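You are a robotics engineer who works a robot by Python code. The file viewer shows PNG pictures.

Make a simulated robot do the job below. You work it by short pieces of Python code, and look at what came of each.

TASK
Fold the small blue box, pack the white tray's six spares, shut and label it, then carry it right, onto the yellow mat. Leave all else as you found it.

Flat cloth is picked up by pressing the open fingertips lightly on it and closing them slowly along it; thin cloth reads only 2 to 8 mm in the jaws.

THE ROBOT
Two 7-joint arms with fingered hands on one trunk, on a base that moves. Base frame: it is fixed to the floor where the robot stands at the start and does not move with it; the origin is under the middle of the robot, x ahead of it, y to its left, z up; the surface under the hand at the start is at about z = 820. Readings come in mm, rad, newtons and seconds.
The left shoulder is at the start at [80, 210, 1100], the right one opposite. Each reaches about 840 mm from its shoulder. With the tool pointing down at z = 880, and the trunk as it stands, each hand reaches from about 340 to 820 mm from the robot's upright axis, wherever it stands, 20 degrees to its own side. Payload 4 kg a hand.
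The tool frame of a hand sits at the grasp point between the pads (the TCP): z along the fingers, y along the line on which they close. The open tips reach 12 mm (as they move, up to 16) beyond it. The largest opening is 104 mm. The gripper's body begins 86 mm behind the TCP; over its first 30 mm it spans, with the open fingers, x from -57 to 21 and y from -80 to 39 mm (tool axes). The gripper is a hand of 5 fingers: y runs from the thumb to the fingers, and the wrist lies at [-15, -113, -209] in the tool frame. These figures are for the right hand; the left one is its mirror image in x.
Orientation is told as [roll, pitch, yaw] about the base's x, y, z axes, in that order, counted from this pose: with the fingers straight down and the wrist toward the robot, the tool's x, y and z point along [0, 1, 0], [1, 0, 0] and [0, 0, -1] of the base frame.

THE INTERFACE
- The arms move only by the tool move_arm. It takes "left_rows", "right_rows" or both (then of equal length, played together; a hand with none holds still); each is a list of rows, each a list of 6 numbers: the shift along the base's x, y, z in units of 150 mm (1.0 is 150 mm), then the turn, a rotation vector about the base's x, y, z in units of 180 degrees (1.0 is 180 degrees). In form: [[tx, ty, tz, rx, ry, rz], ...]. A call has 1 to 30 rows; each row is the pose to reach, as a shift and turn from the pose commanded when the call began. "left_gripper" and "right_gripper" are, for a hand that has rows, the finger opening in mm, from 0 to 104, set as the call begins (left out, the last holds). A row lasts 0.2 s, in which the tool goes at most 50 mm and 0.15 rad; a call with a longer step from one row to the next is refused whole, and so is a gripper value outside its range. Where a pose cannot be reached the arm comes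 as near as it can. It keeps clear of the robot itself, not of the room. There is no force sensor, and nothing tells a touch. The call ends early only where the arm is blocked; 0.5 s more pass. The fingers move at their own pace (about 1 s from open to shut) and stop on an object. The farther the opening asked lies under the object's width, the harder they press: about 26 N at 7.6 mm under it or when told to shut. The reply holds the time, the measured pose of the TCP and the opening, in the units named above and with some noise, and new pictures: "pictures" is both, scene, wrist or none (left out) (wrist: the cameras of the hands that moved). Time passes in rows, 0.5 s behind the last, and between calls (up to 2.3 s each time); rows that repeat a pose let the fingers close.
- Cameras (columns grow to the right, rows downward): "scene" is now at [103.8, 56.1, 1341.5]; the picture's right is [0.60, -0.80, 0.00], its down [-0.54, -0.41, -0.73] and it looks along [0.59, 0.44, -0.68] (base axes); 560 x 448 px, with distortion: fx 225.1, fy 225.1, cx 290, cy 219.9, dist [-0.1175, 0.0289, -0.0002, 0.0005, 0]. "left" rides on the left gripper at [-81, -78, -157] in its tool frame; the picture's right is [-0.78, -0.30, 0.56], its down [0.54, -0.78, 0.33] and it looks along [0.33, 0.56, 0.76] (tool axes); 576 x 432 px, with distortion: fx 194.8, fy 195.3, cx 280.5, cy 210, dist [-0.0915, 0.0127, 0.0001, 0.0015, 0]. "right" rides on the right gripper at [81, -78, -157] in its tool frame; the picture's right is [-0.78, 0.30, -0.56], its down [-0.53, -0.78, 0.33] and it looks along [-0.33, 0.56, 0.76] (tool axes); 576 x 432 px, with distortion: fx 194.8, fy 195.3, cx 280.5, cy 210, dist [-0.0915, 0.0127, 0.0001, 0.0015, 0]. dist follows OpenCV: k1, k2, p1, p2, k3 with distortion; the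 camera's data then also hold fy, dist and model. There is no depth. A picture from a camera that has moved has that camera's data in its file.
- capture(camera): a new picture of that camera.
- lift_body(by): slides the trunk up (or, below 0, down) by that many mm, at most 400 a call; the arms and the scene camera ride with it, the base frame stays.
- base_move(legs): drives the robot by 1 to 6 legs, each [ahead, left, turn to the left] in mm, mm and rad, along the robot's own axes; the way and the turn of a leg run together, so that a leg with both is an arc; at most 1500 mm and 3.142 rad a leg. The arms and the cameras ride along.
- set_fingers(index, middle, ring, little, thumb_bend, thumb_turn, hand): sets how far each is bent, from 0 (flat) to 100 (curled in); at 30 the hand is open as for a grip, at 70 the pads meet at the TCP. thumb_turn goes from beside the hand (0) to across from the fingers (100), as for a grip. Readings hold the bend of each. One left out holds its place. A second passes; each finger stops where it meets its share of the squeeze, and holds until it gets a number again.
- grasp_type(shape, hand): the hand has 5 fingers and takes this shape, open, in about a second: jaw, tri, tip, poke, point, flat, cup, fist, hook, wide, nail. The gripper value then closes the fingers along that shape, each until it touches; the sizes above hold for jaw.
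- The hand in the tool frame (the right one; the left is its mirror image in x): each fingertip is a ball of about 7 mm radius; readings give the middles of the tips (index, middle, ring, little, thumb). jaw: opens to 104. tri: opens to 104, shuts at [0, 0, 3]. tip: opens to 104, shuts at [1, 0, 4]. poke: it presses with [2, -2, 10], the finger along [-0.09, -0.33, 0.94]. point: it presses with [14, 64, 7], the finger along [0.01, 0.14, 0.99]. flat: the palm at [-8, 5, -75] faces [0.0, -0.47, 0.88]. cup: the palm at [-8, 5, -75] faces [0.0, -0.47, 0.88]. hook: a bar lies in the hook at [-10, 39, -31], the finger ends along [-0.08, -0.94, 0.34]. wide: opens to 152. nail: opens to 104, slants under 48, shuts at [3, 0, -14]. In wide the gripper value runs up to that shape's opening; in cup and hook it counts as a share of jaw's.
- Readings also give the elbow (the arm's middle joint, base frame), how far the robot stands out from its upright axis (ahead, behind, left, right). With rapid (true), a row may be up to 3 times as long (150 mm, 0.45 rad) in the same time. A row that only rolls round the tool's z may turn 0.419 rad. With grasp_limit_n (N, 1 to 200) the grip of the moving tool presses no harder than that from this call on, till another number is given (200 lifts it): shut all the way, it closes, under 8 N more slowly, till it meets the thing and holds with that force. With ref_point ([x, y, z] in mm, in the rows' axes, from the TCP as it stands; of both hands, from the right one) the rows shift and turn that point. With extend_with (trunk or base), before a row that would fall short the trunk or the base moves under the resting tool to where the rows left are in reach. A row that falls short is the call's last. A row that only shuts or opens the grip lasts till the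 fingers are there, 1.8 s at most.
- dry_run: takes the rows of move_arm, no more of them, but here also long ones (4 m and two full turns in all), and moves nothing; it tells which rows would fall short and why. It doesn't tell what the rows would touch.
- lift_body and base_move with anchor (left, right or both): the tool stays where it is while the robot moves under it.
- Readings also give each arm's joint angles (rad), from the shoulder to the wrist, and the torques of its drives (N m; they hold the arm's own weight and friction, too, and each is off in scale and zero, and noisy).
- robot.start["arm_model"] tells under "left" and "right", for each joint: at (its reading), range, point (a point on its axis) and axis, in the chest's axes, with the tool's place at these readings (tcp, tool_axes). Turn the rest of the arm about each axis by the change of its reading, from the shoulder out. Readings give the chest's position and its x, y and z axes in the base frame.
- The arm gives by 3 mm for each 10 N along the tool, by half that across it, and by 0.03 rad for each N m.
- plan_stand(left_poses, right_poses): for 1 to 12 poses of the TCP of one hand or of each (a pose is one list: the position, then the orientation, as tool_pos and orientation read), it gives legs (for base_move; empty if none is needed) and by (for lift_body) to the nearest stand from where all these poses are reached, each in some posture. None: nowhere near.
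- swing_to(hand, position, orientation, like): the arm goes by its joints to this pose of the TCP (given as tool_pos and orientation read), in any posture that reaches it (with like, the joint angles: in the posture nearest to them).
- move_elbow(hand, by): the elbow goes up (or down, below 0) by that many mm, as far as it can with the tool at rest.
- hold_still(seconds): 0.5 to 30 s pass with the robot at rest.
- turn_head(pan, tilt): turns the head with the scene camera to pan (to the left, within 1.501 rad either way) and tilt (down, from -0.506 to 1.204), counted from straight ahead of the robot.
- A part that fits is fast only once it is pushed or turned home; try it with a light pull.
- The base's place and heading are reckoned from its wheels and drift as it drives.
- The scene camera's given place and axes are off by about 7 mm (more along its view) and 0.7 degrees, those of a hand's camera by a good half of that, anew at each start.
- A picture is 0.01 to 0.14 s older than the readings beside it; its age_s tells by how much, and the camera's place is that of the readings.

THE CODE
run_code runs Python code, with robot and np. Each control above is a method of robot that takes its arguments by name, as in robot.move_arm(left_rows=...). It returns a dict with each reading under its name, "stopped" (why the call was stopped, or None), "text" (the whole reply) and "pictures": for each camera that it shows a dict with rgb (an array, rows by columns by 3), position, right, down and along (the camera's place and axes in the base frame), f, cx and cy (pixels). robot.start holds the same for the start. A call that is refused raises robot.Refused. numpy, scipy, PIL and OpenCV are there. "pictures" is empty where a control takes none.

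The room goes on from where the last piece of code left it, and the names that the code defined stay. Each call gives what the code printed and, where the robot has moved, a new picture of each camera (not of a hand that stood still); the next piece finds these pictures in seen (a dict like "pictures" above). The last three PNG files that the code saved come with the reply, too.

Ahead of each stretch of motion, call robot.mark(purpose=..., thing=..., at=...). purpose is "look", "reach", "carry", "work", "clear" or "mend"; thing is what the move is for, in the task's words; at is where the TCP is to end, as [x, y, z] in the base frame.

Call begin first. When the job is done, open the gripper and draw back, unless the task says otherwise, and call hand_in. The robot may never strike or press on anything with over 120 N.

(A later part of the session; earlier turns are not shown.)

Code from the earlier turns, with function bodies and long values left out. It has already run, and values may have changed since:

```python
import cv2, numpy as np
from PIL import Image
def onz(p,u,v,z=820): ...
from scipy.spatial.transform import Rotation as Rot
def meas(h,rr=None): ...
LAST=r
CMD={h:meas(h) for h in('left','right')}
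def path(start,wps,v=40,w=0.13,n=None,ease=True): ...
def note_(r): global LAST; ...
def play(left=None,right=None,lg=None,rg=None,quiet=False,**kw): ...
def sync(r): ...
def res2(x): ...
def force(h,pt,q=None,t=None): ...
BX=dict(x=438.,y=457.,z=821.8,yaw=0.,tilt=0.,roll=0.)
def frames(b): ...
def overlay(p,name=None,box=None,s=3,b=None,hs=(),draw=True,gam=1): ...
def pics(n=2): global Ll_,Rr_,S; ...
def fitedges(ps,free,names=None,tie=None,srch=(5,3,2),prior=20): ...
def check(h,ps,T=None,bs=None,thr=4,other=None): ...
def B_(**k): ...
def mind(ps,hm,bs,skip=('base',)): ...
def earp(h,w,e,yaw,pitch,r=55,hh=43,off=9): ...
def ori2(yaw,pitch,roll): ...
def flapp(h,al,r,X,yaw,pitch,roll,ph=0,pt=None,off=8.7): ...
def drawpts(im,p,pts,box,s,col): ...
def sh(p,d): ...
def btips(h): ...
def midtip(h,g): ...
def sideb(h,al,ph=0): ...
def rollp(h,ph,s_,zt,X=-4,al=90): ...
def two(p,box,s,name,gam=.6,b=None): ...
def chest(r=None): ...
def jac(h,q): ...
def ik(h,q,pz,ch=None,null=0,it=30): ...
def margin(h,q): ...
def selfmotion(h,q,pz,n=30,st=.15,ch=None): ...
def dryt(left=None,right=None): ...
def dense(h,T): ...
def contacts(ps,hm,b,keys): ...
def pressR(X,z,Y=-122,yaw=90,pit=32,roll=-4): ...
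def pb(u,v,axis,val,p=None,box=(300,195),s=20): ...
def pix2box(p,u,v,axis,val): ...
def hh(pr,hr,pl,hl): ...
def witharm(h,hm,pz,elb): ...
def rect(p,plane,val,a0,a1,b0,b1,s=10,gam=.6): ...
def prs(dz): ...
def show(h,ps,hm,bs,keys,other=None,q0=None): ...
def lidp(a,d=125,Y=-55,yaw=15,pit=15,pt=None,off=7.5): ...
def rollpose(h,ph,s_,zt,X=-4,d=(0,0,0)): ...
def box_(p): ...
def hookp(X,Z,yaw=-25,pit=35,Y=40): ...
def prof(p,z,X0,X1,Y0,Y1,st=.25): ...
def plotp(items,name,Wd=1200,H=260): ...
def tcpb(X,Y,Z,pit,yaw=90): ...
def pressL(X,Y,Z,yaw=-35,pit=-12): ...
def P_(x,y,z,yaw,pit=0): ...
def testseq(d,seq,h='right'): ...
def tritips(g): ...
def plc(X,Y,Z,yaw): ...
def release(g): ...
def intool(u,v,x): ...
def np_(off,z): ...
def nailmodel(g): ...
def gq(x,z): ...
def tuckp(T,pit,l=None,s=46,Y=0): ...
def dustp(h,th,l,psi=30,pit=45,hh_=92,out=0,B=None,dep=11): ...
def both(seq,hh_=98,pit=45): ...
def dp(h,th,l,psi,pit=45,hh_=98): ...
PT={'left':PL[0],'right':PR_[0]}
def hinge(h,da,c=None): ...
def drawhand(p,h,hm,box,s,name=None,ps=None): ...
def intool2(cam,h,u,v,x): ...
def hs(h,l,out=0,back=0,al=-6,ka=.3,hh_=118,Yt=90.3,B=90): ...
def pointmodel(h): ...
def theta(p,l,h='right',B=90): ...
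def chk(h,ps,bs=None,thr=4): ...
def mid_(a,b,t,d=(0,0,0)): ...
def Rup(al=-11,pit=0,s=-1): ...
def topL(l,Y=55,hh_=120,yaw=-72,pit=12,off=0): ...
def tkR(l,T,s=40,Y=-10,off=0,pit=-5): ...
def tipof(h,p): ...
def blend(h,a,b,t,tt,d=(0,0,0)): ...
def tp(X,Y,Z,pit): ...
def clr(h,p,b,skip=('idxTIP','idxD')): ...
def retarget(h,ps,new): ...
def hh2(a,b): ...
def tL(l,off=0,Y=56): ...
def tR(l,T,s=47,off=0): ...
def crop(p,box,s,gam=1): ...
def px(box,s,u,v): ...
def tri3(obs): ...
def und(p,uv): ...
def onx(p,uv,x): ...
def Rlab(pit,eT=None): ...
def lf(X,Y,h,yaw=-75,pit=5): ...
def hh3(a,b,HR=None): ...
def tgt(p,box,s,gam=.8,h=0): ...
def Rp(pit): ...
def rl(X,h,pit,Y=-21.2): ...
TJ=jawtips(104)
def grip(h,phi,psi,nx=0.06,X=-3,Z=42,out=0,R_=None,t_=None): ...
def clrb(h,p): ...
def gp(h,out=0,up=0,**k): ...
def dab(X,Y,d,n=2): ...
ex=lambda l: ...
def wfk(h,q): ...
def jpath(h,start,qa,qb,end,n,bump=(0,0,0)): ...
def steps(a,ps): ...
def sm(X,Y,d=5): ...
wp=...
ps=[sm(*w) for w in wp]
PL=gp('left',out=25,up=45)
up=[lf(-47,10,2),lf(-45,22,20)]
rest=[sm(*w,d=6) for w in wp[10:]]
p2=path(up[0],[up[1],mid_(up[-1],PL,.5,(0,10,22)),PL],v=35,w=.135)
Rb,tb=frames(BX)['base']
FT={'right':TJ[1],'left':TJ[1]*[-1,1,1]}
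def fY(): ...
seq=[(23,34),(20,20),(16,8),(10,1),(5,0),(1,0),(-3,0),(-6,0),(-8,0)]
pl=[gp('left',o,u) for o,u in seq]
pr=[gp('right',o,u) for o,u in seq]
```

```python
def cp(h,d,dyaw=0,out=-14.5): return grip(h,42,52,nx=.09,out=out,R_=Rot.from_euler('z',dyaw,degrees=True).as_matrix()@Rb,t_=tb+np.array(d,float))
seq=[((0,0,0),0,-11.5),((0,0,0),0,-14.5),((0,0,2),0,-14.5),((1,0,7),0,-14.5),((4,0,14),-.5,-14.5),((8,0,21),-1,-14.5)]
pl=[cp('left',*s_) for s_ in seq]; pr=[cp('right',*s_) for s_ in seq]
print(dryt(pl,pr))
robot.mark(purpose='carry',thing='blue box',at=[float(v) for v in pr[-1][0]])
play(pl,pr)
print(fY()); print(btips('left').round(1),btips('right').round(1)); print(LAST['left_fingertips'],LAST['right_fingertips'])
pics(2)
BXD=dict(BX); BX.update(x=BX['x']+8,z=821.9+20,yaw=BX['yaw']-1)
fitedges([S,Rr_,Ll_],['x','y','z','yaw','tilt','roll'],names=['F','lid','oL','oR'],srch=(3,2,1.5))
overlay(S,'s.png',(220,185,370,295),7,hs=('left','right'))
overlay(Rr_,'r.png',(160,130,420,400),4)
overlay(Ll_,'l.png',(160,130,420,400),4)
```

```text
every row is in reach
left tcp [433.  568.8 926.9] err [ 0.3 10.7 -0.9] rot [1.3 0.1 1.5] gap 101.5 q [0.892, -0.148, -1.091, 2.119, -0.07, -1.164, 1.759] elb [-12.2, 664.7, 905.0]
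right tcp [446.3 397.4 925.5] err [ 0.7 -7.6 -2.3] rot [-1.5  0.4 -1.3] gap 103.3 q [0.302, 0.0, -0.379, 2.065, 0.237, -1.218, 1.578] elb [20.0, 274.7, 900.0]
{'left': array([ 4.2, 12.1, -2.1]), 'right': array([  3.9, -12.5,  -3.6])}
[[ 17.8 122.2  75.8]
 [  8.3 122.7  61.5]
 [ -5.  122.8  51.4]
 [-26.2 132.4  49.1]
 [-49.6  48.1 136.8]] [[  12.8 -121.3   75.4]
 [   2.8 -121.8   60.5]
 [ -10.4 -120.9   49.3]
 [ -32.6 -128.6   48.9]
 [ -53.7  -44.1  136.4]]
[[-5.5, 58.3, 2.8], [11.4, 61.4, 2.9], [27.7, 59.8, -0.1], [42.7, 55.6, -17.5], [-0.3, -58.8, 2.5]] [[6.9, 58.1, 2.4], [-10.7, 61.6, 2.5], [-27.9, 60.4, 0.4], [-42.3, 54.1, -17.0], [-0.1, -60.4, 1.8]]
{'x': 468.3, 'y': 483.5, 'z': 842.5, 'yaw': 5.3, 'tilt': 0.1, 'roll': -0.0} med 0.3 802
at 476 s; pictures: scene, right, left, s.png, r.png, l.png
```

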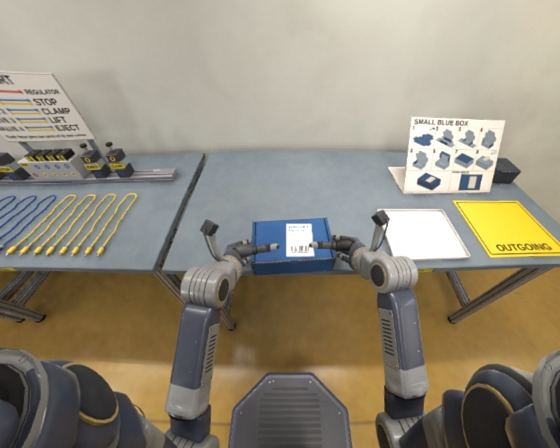

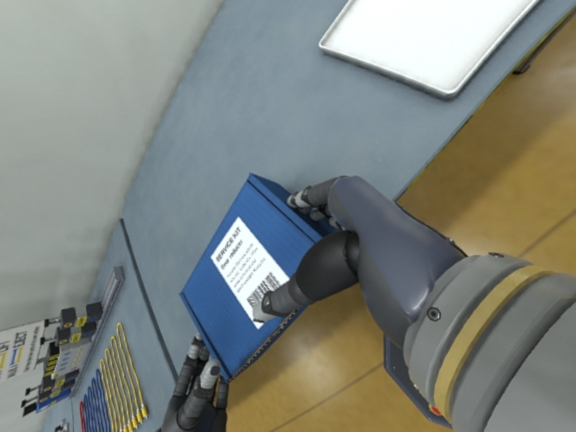

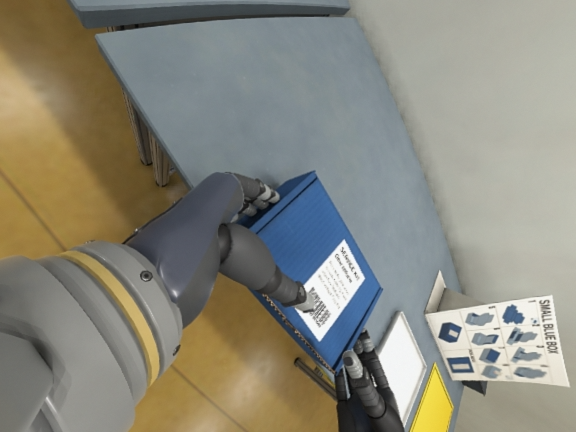

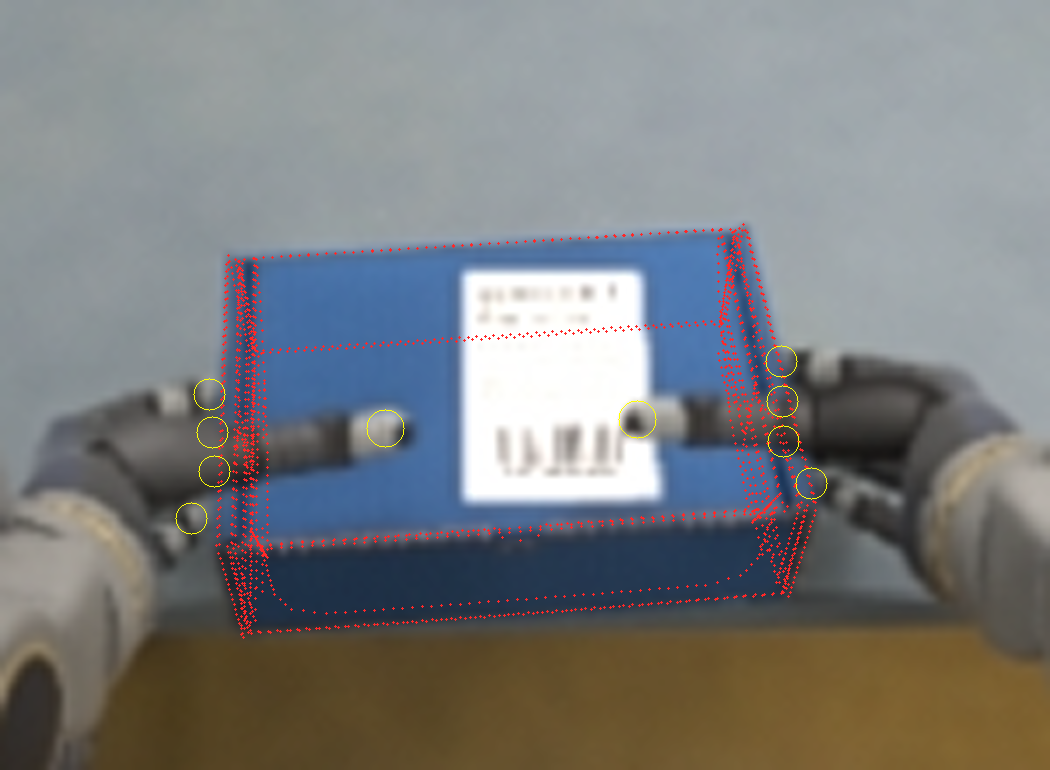

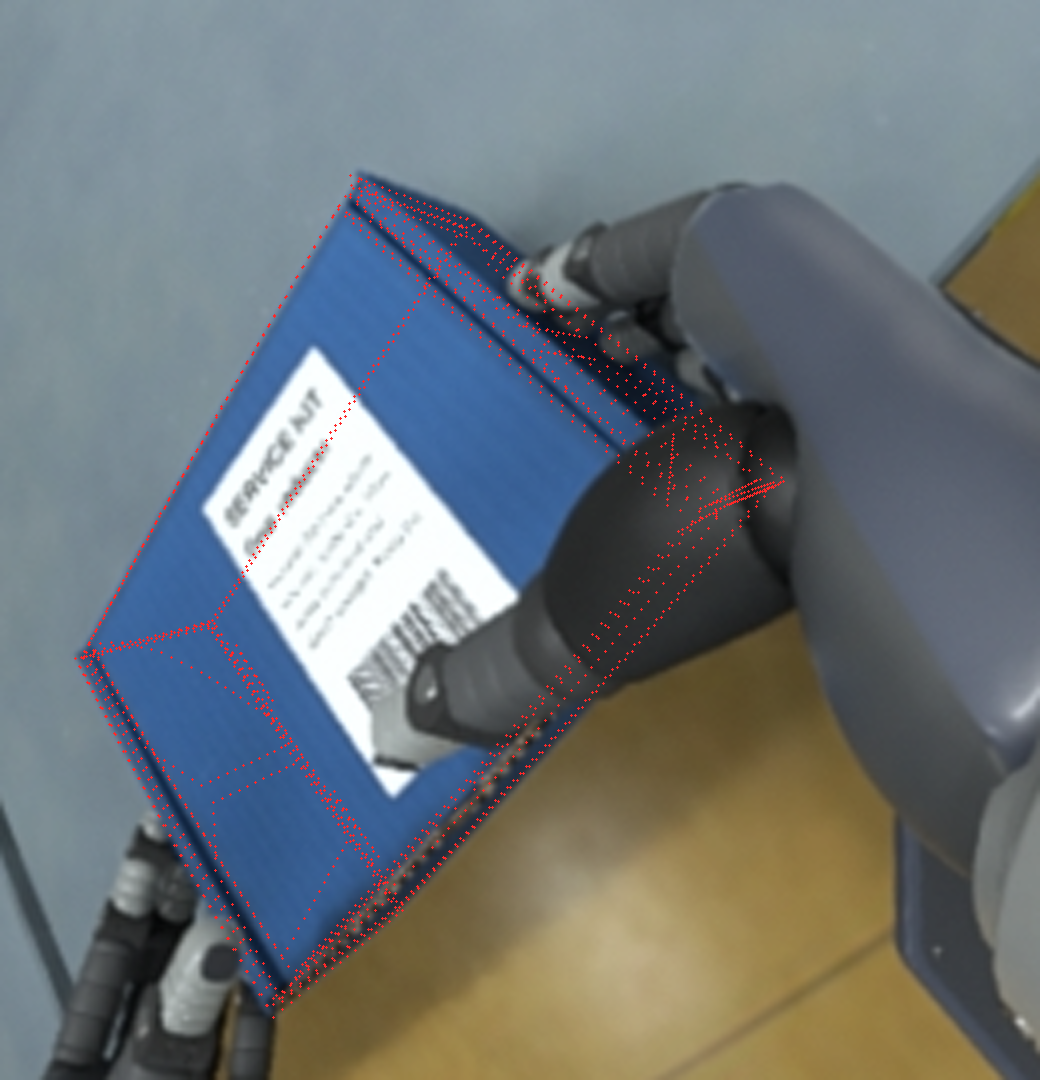

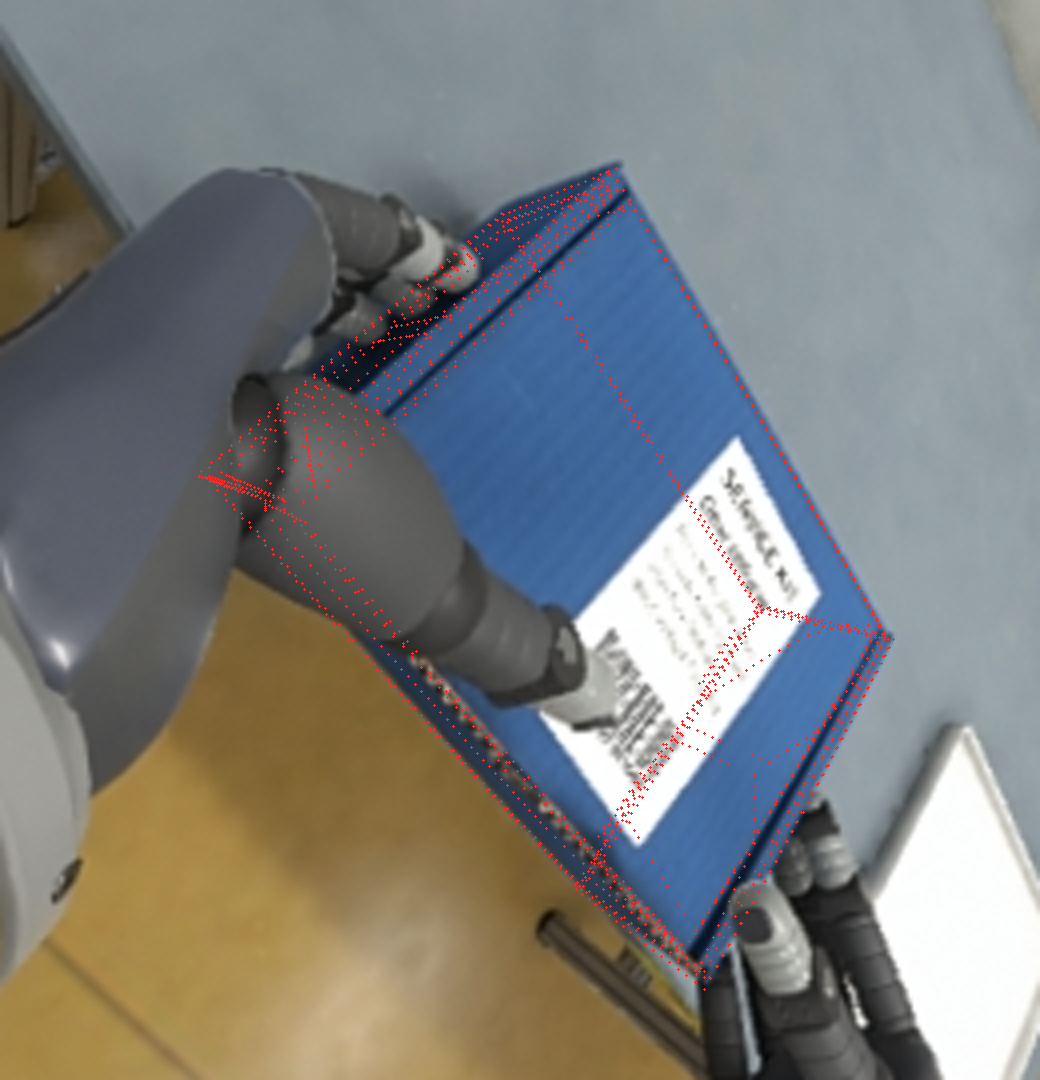

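```python
seq=[((15,0,28),-1.8),((24,0,34),-2.8),((33,0,39),-3.8),((42,0,43),-4.8),((48,0,45),-5.5),((50,0,46),-5.7)]
pl=[cp('left',*s_) for s_ in seq]; pr=[cp('right',*s_) for s_ in seq]
print(dryt(pl,pr))
robot.mark(purpose='carry',thing='blue box onto the yellow mat',at=[570,-446,909])
ok=play(pl,pr); f=fY(); print(f)
ERR={h:CMD[h][0]-meas(h)[0] for h in CMD}
if ok and f['left'][1]>8:
    r=sync(robot.base_move(legs=[[71,-836,0]]))
    print(r['stopped'],r['robot x, y, heading'],r['chest position']); print(fY(),meas('left')[0],meas('right')[0])
pics(3)
overlay(S,'s.png',(170,130,430,330),4,draw=False)
overlay(Rr_,'r.png',None,2,draw=False)
overlay(Ll_,'l.png',None,2,draw=False)
```

```text
every row is in reach
left tcp [484.1 572.5 954. ] err [ 3.3 11.7  1.2] rot [1.5 0.3 2. ] gap 101.0 q [0.81, 0.349, -1.138, 1.995, 0.202, -1.25, 2.039] elb [83.5, 779.0, 913.7]
right tcp [481.  397.6 951.9] err [-0.2 -9.5 -0.9] rot [-1.4  0.2 -1.8] gap 103.1 q [0.248, 0.162, -0.408, 2.014, 0.14, -1.283, 1.784] elb [66.8, 260.8, 901.6]
{'left': array([ 4.4, 14.8, -1. ]), 'right': array([  0.6, -16. ,  -2.6])}
None [46.8, -320.1, 0.049] [52.8, -324.7, 1199.8]
{'left': array([ 4.8, 14.8, -1.4]), 'right': array([  1.4, -15.7,  -2.9])} [ 574.  -219.3  953.9] [ 579.8 -393.   951.6]
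at 504 s; pictures: scene, right, left, s.png, r.png, l.png
```

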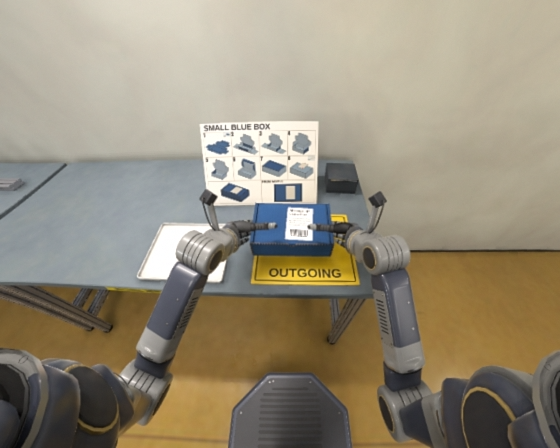

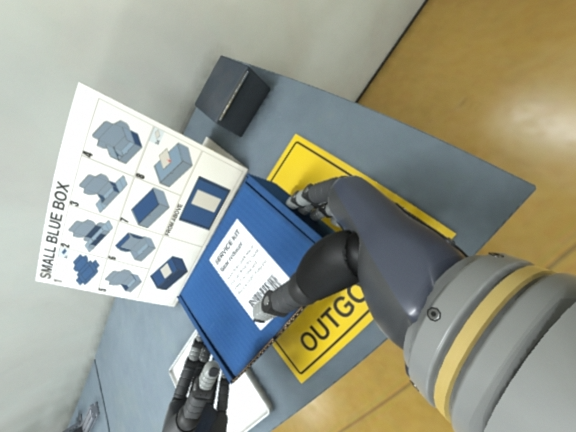

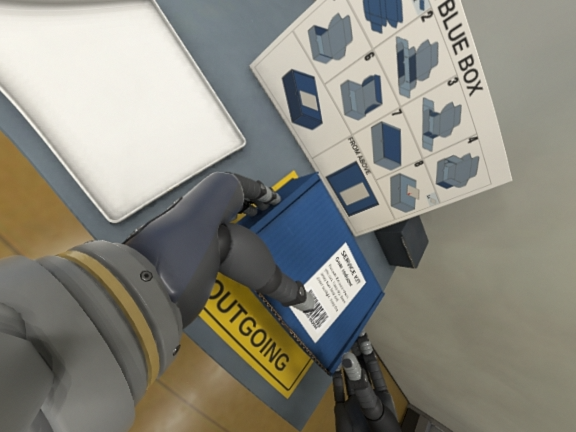

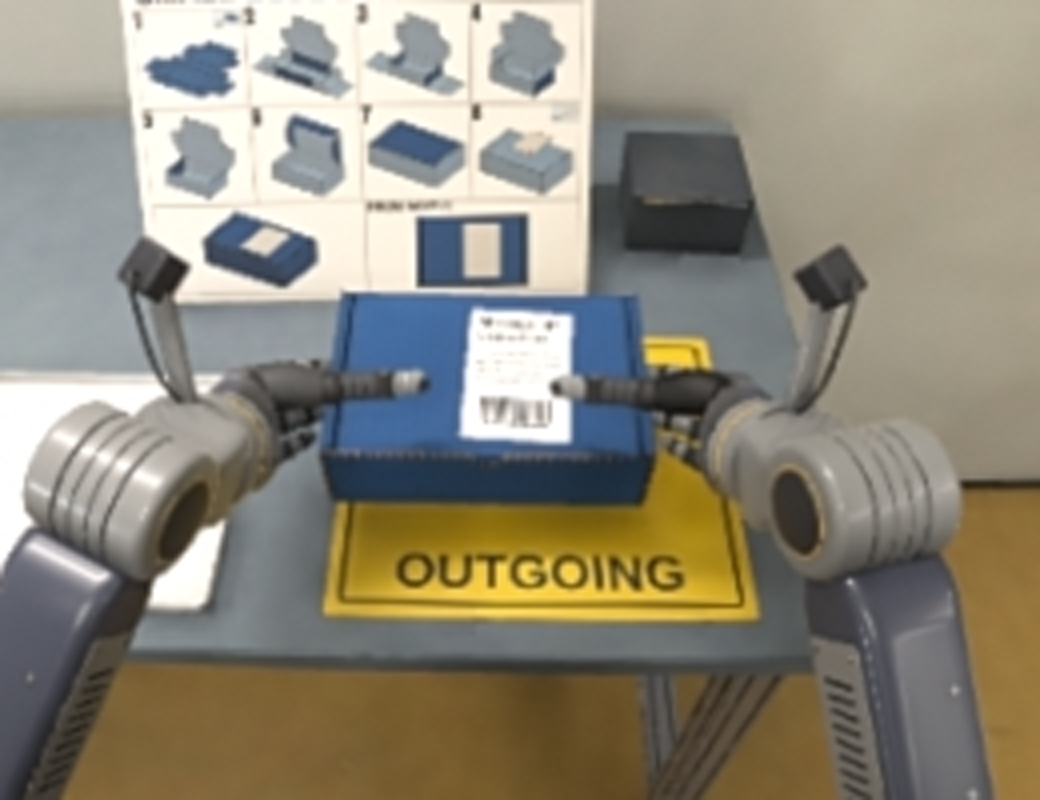

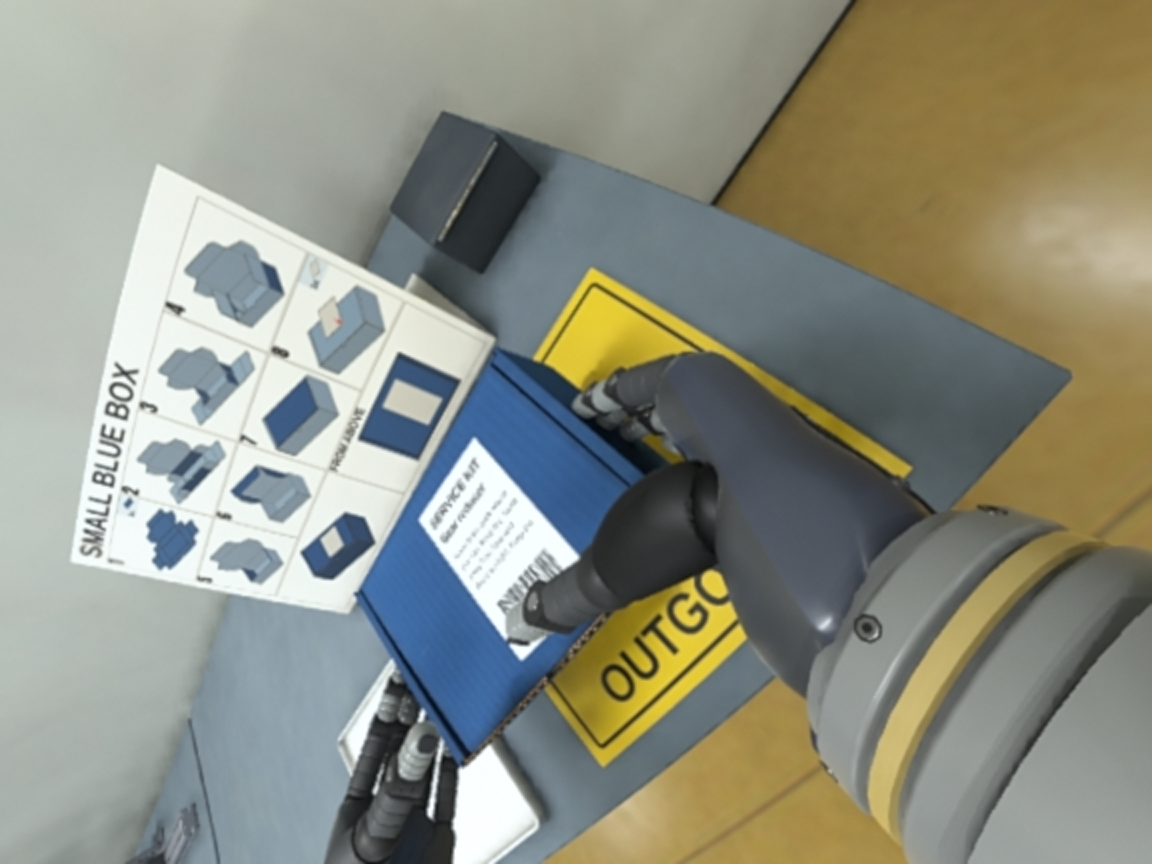

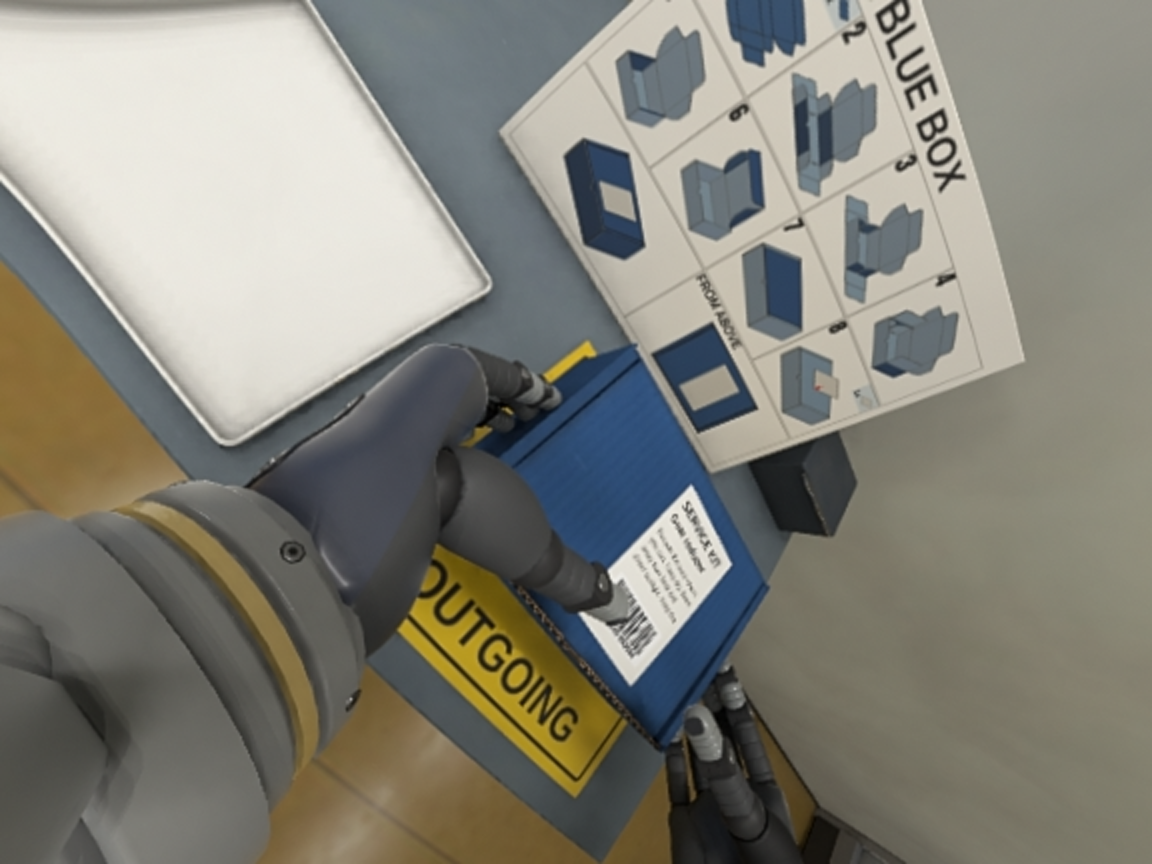

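```python
BX.update(x=606,y=-305.5,z=867,yaw=2.5,tilt=0,roll=0)
fitedges([S,Rr_,Ll_],['x','y','z','yaw','tilt','roll'],names=['F','lid','oL','oR'],srch=(4,3,2,1.5))
M={'nl':[(S,px((170,130),4,323,616)),(Rr_,px((0,0),2,603,767))],'nr':[(S,px((170,130),4,762,621)),(Ll_,px((0,0),2,576,797))],'fr':[(S,px((170,130),4,708,337)),(Rr_,px((0,0),2,591,267))]}
for k,v in M.items(): print(k,tri3(v)[0].round(1),[onz(p,*uv,821).round(0).tolist() for p,uv in v])
print('fl',onz(Ll_,*px((0,0),2,588,340),821).round(0))
overlay(S,'s.png',(220,180,390,300),6)
```

```text
{'x': 609.8, 'y': -305.3, 'z': 866.2, 'yaw': 2.0, 'tilt': 4.5, 'roll': 0.4} med 0.29 781
nl [ 456.  -191.7  823.2] [[457.0, -191.0, 821.0], [455.0, -190.0, 821.0]]
nr [ 468.3 -515.3  816.3] [[465.0, -513.0, 821.0], [469.0, -510.0, 821.0]]
fr [ 732.2 -502.   840.1] [[751.0, -508.0, 821.0], [747.0, -504.0, 821.0]]
fl [ 739. -182.  821.]
at 504 s; pictures: s.png
```

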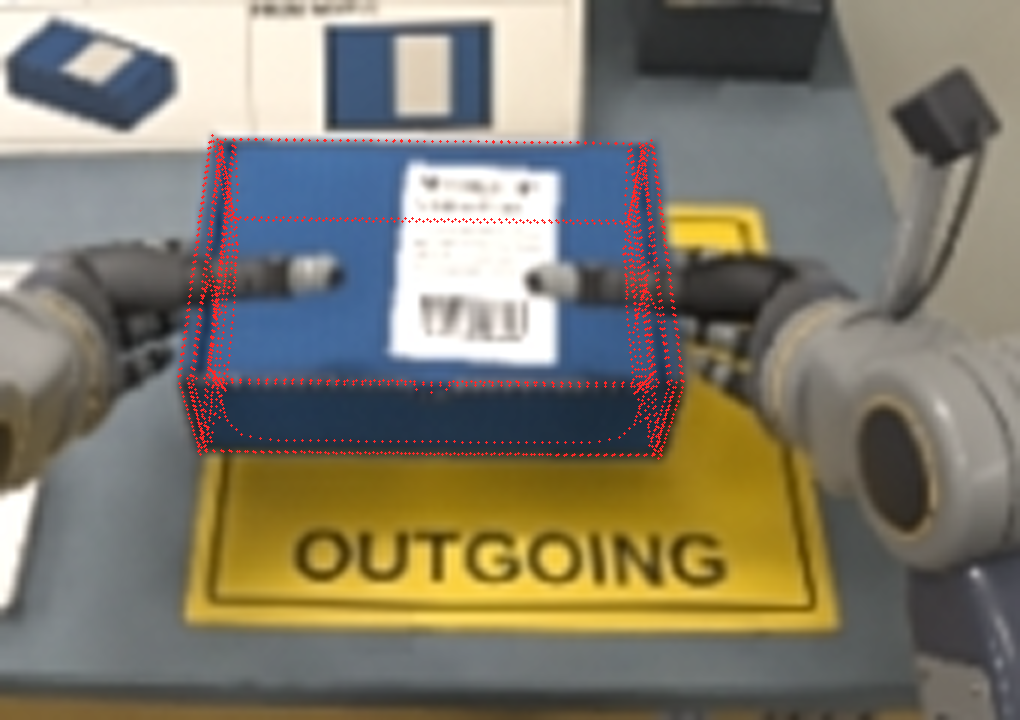

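```python
Rq,tq=frames(BX)['base']; piv=tq+Rq@np.array([-3,0,42.])
Rg=Rot.from_euler('z',1.9,degrees=True).as_matrix(); pg=np.array([603,-347.5,821.9+.8])+Rg@np.array([-3,0,42.])
rv=Rot.from_matrix(Rg@Rq.T).as_rotvec(); d=pg-piv; print(d.round(1),np.degrees(rv).round(1))
def rig(p,u,dz):
    Q=Rot.from_rotvec(rv*u).as_matrix(); return (piv+Q@(p[0]-piv)+[d[0]*u,d[1]*u,dz],Q@p[1])
seq=[(.1,-1),(.28,-4),(.5,-9),(.7,-15),(.86,-22),(.96,-29),(1,-35),(1,d[2]+4),(1,d[2]+1),(1,d[2]-1.5),(1,d[2]-2.5)]
pl=[rig(CMD['left'],*s_) for s_ in seq]; pr=[rig(CMD['right'],*s_) for s_ in seq]
print(dryt(pl,pr))
robot.mark(purpose='carry',thing='blue box onto the yellow mat',at=[float(v) for v in pr[-1][0]])
play(pl,pr)
pics(3)
BX.update(x=603,y=-347.5,z=822.7,yaw=1.9,tilt=0,roll=0)
fitedges([S,Rr_,Ll_],['x','y','z','yaw','tilt','roll'],names=['F','lid','oL','oR'],srch=(4,3,2,1.5))
Rb,tb=frames(BX)['base']; print(fY())
overlay(S,'s.png',(220,180,400,310),6)
overlay(Rr_,'r.png',(130,100,440,410),3,draw=False)
```

```text
[ -3.5 -41.8 -43.1] [-0.5  4.5 -0.2]
every row is in reach
left tcp [ 574.9 -259.7  913.1] err [0.6 0.9 3.5] rot [ 0.  -0.5  0.2] gap 101.4 q [0.663, 0.333, -1.138, 1.88, 0.119, -1.213, 2.155] elb [178.0, -37.4, 910.9]
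right tcp [ 578.6 -436.4  911.2] err [-0.9 -2.1  2.7] rot [-0.4 -0.7  0. ] gap 100.6 q [0.335, 0.113, -0.333, 1.943, 0.243, -1.262, 1.616] elb [152.4, -539.3, 898.7]
{'x': 606.7, 'y': -348.8, 'z': 822.0, 'yaw': 1.9, 'tilt': 2.8, 'roll': 0.3} med 0.26 753
{'left': array([ 3.9, 15.2,  2. ]), 'right': array([  1.5, -16.5,   1.9])}
at 506 s; pictures: scene, right, left, s.png, r.png
```

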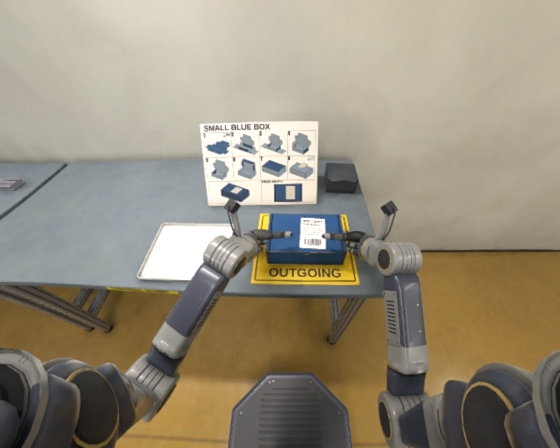

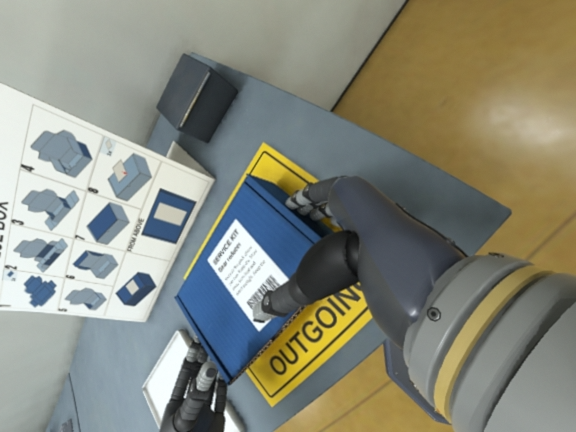

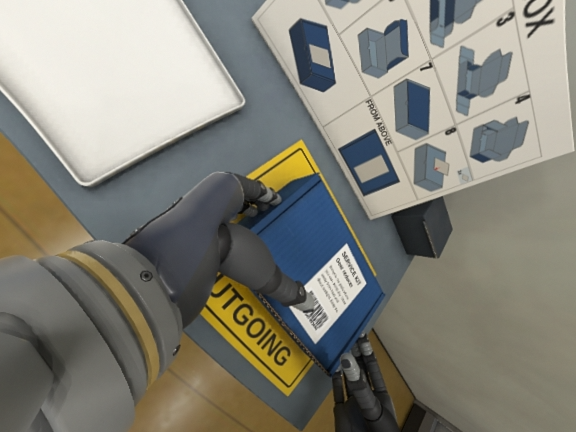

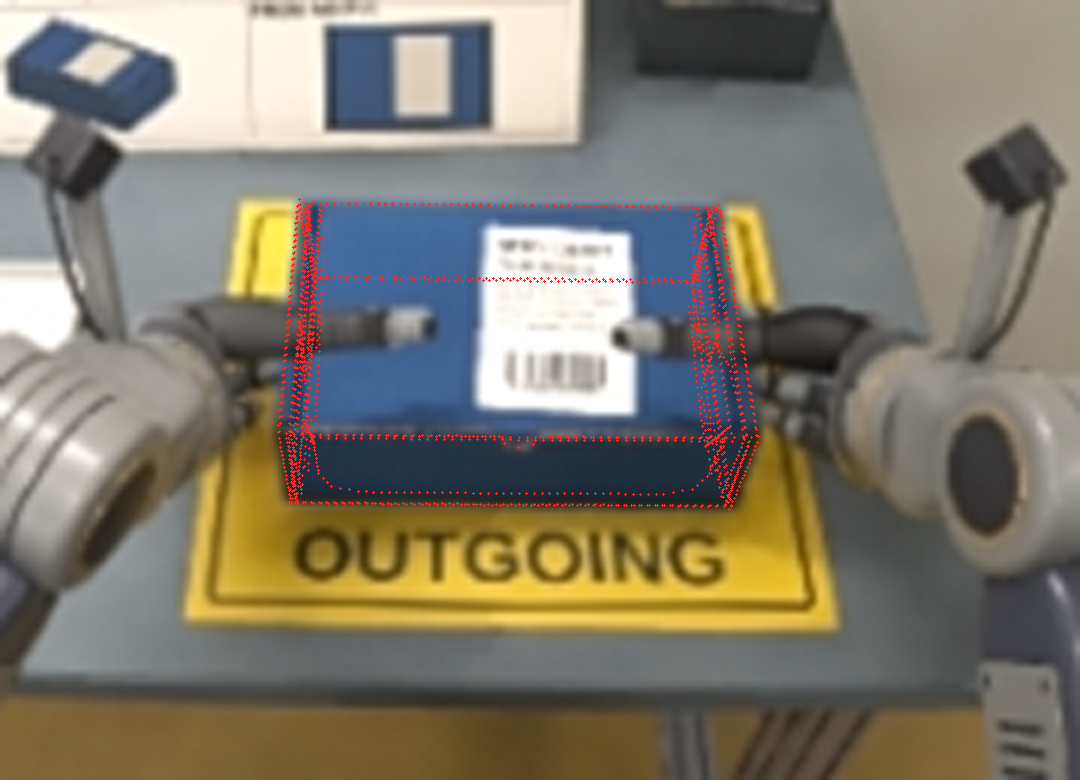

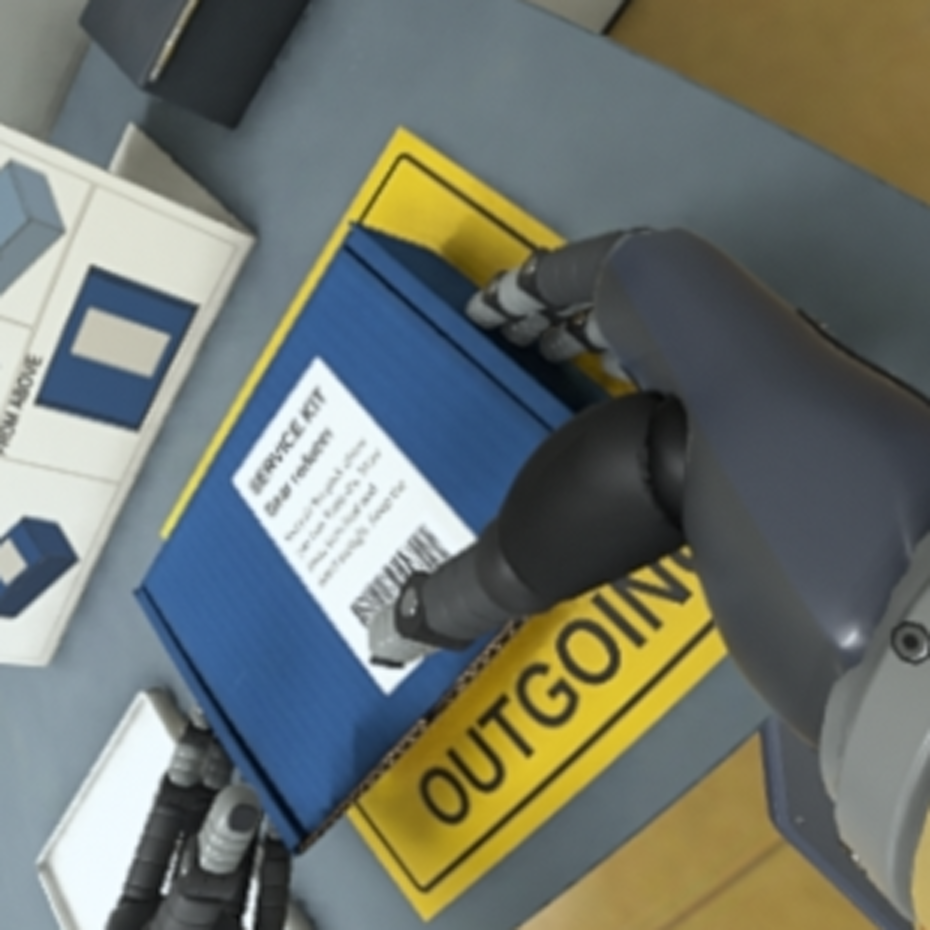

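```python
def away(h):
    s=1 if h=='left' else -1; a=CMD[h]
    ds=[(0,4,0),(0,9,1),(0,14,2),(0,21,3),(-1,29,8),(-6,37,24),(-18,43,48),(-38,47,73),(-62,50,93),(-85,52,106),(-100,53,112),(-106,53,114)]
    return [sh(a,Rb@np.array([x,s*y,z],float)) for x,y,z in ds]
pl=away('left'); pr=away('right'); print(dryt(pl,pr))
robot.mark(purpose='clear',thing='blue box',at=[float(v) for v in pr[-1][0]])
play(pl,pr)
pics(4)
BX.update(tilt=0,roll=0,z=822.5)
fitedges([S,Rr_,Ll_],['x','y','yaw','lid'],names=['F','lid','oL','oR'],srch=(4,3,2,1.5))
Rb,tb=frames(BX)['base']
overlay(S,'s.png',(220,180,400,310),6,draw=False)
overlay(Rr_,'r.png',(110,160,340,380),5,draw=False,gam=.7)
overlay(Ll_,'l.png',(250,160,480,380),5,draw=False,gam=.7)
```

```text
every row is in reach
left tcp [ 458.6 -223.8 1019. ] err [ -2.6 -11.9   0.4] rot [-1.6 -0.2 -1.6] gap 101.9 q [0.881, 0.291, -1.157, 2.429, 0.267, -1.693, 2.082] elb [150.5, -37.3, 909.0]
right tcp [ 465.9 -482.2 1018.4] err [-4.1  9.4  1.5] rot [ 1.4 -0.3  1.8] gap 102.7 q [0.506, 0.134, -0.169, 2.429, 0.51, -1.827, 1.555] elb [158.0, -540.1, 898.4]
{'x': 597.1, 'y': -349.2, 'yaw': 1.2, 'lid': 91.3} med 0.34 994
at 509 s; pictures: scene, right, left, s.png, r.png, l.png
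```

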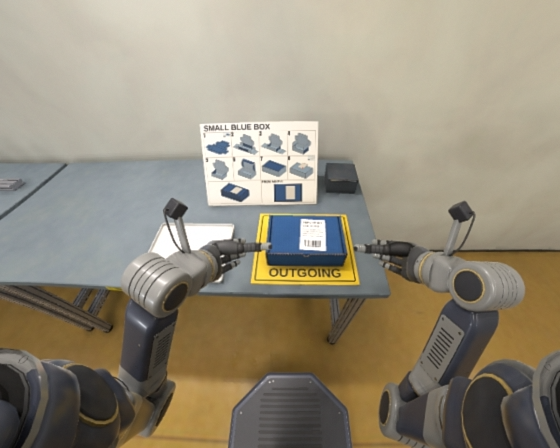

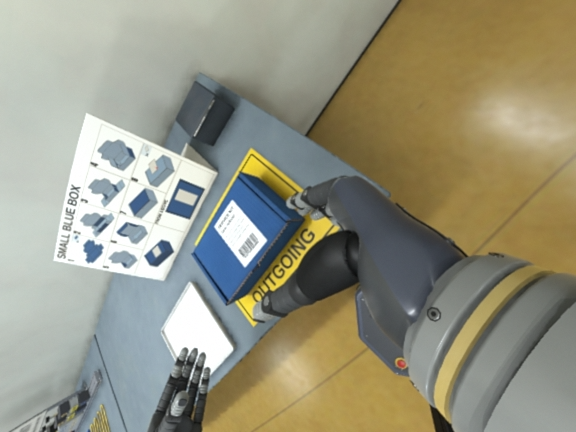

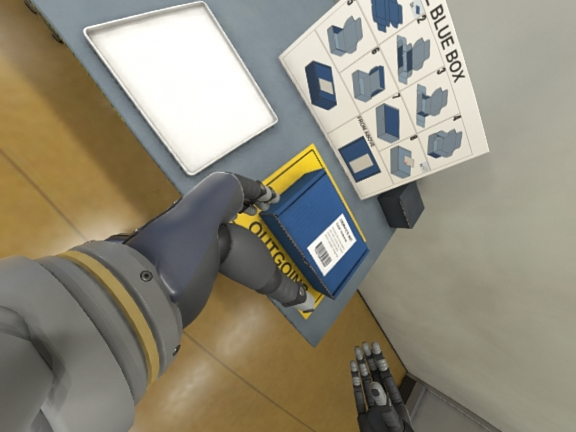

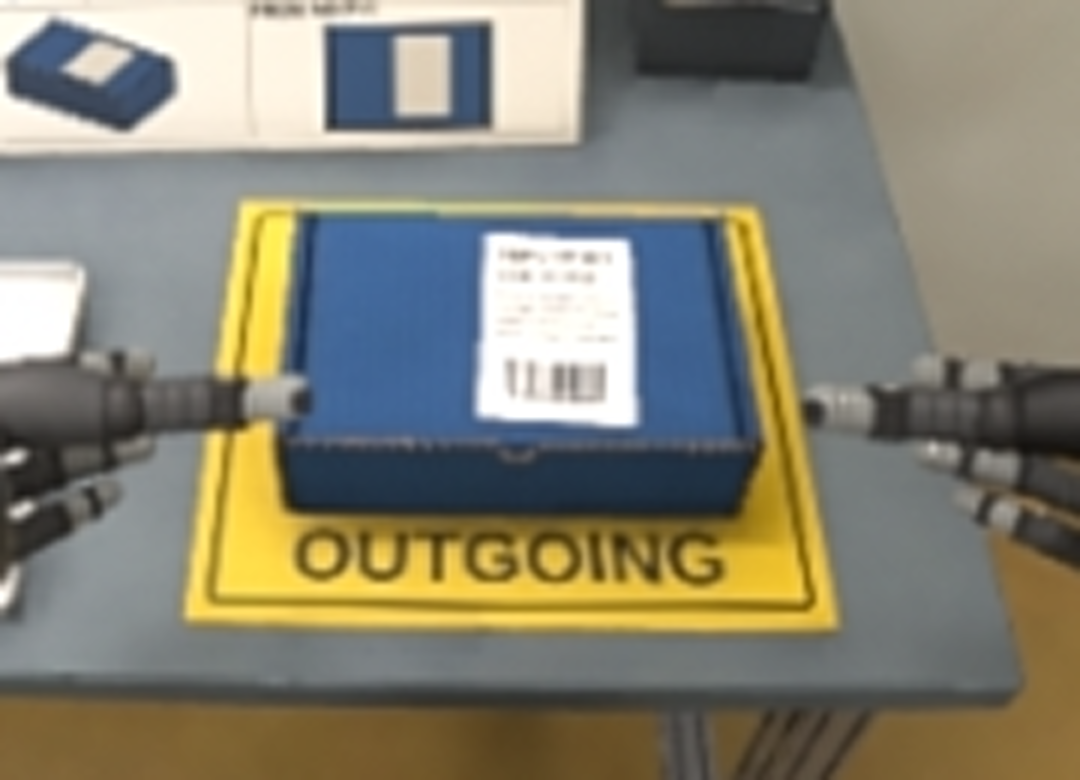

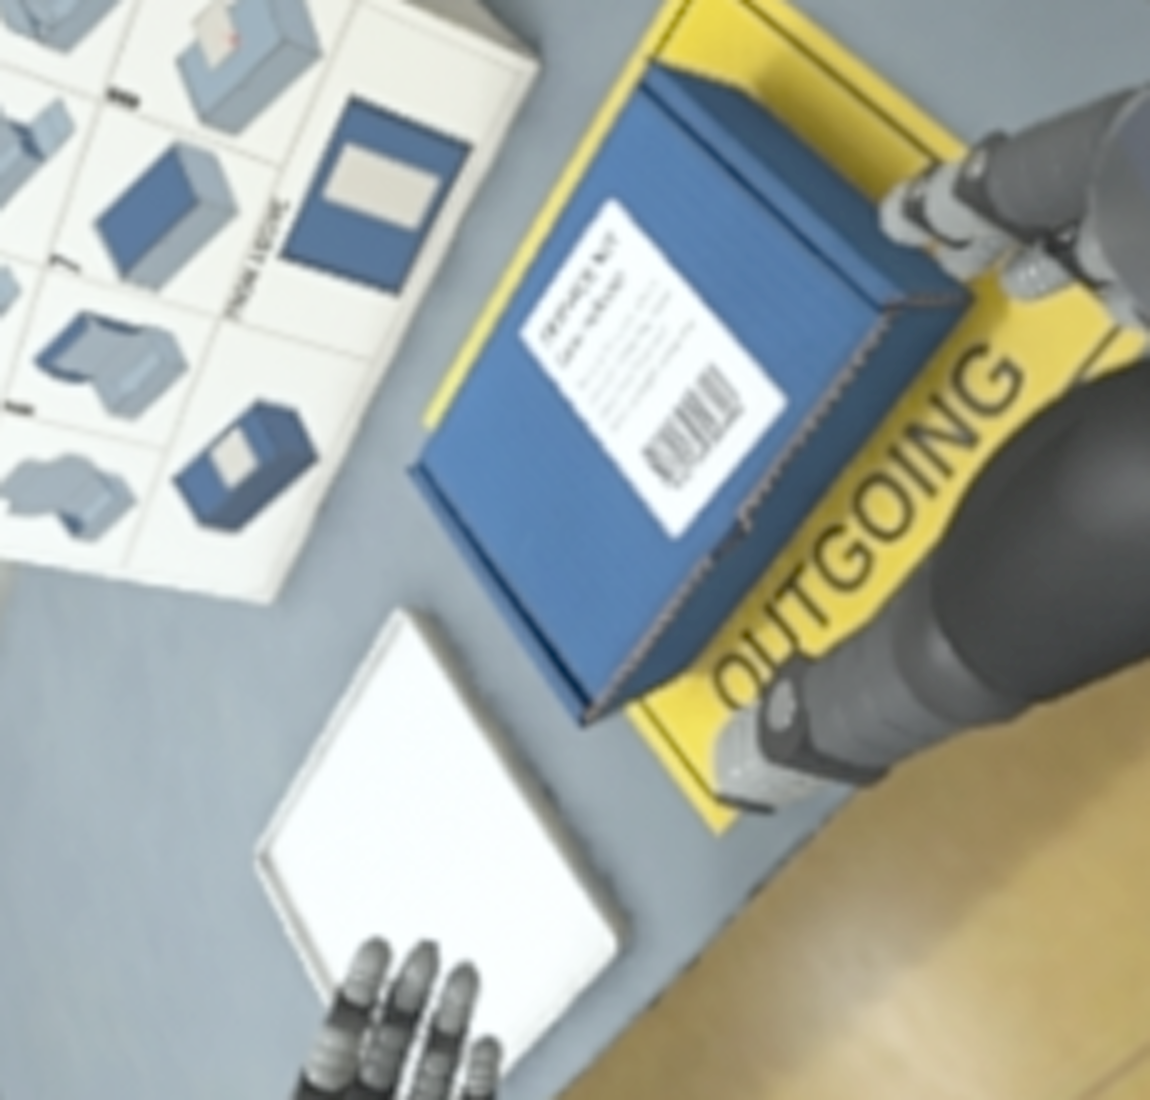

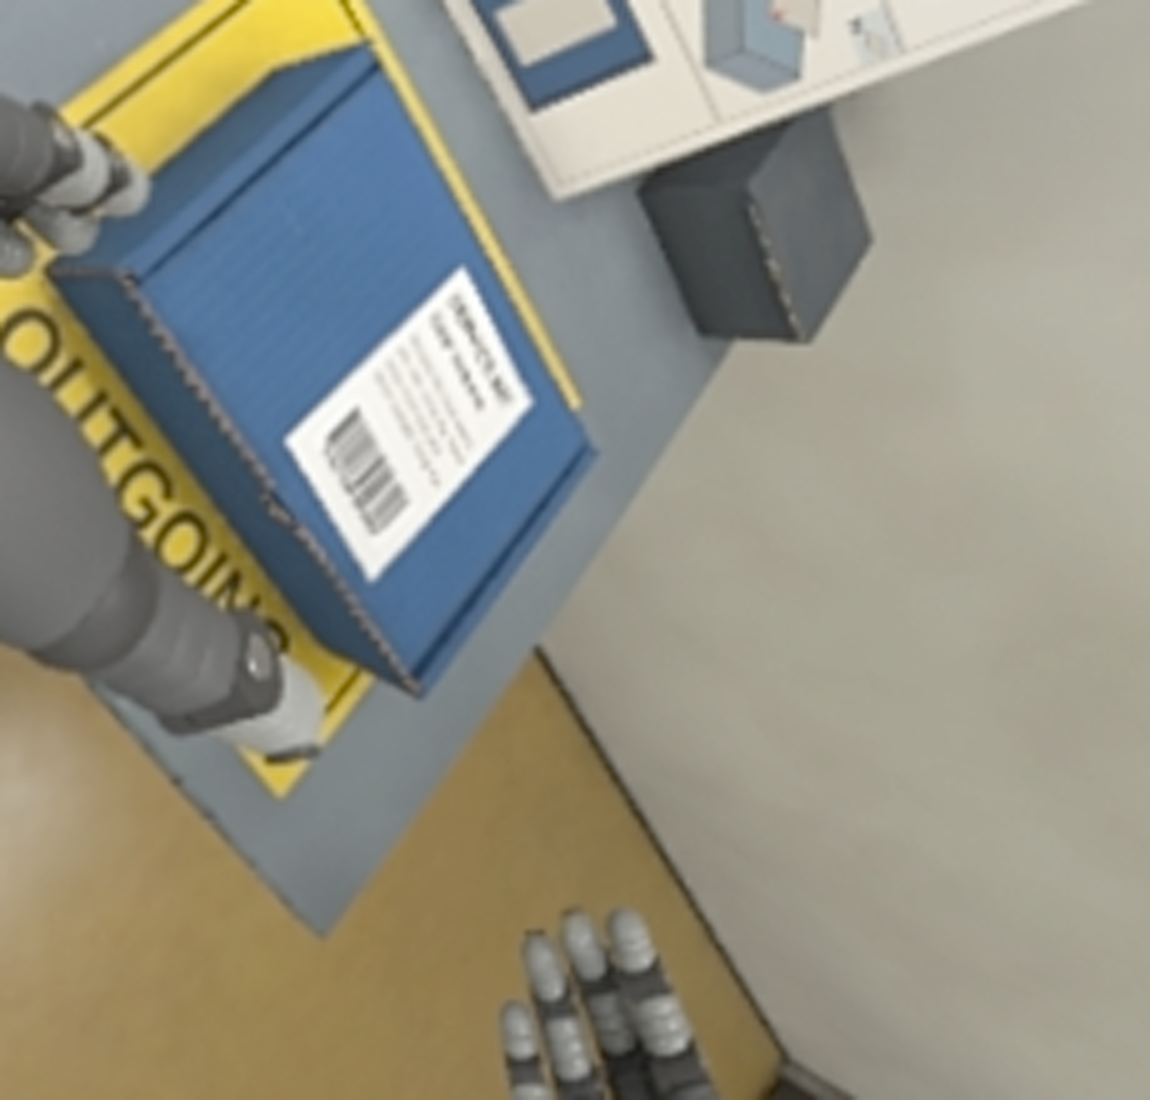

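Request:
hand_in()

```text
Handed in.
```

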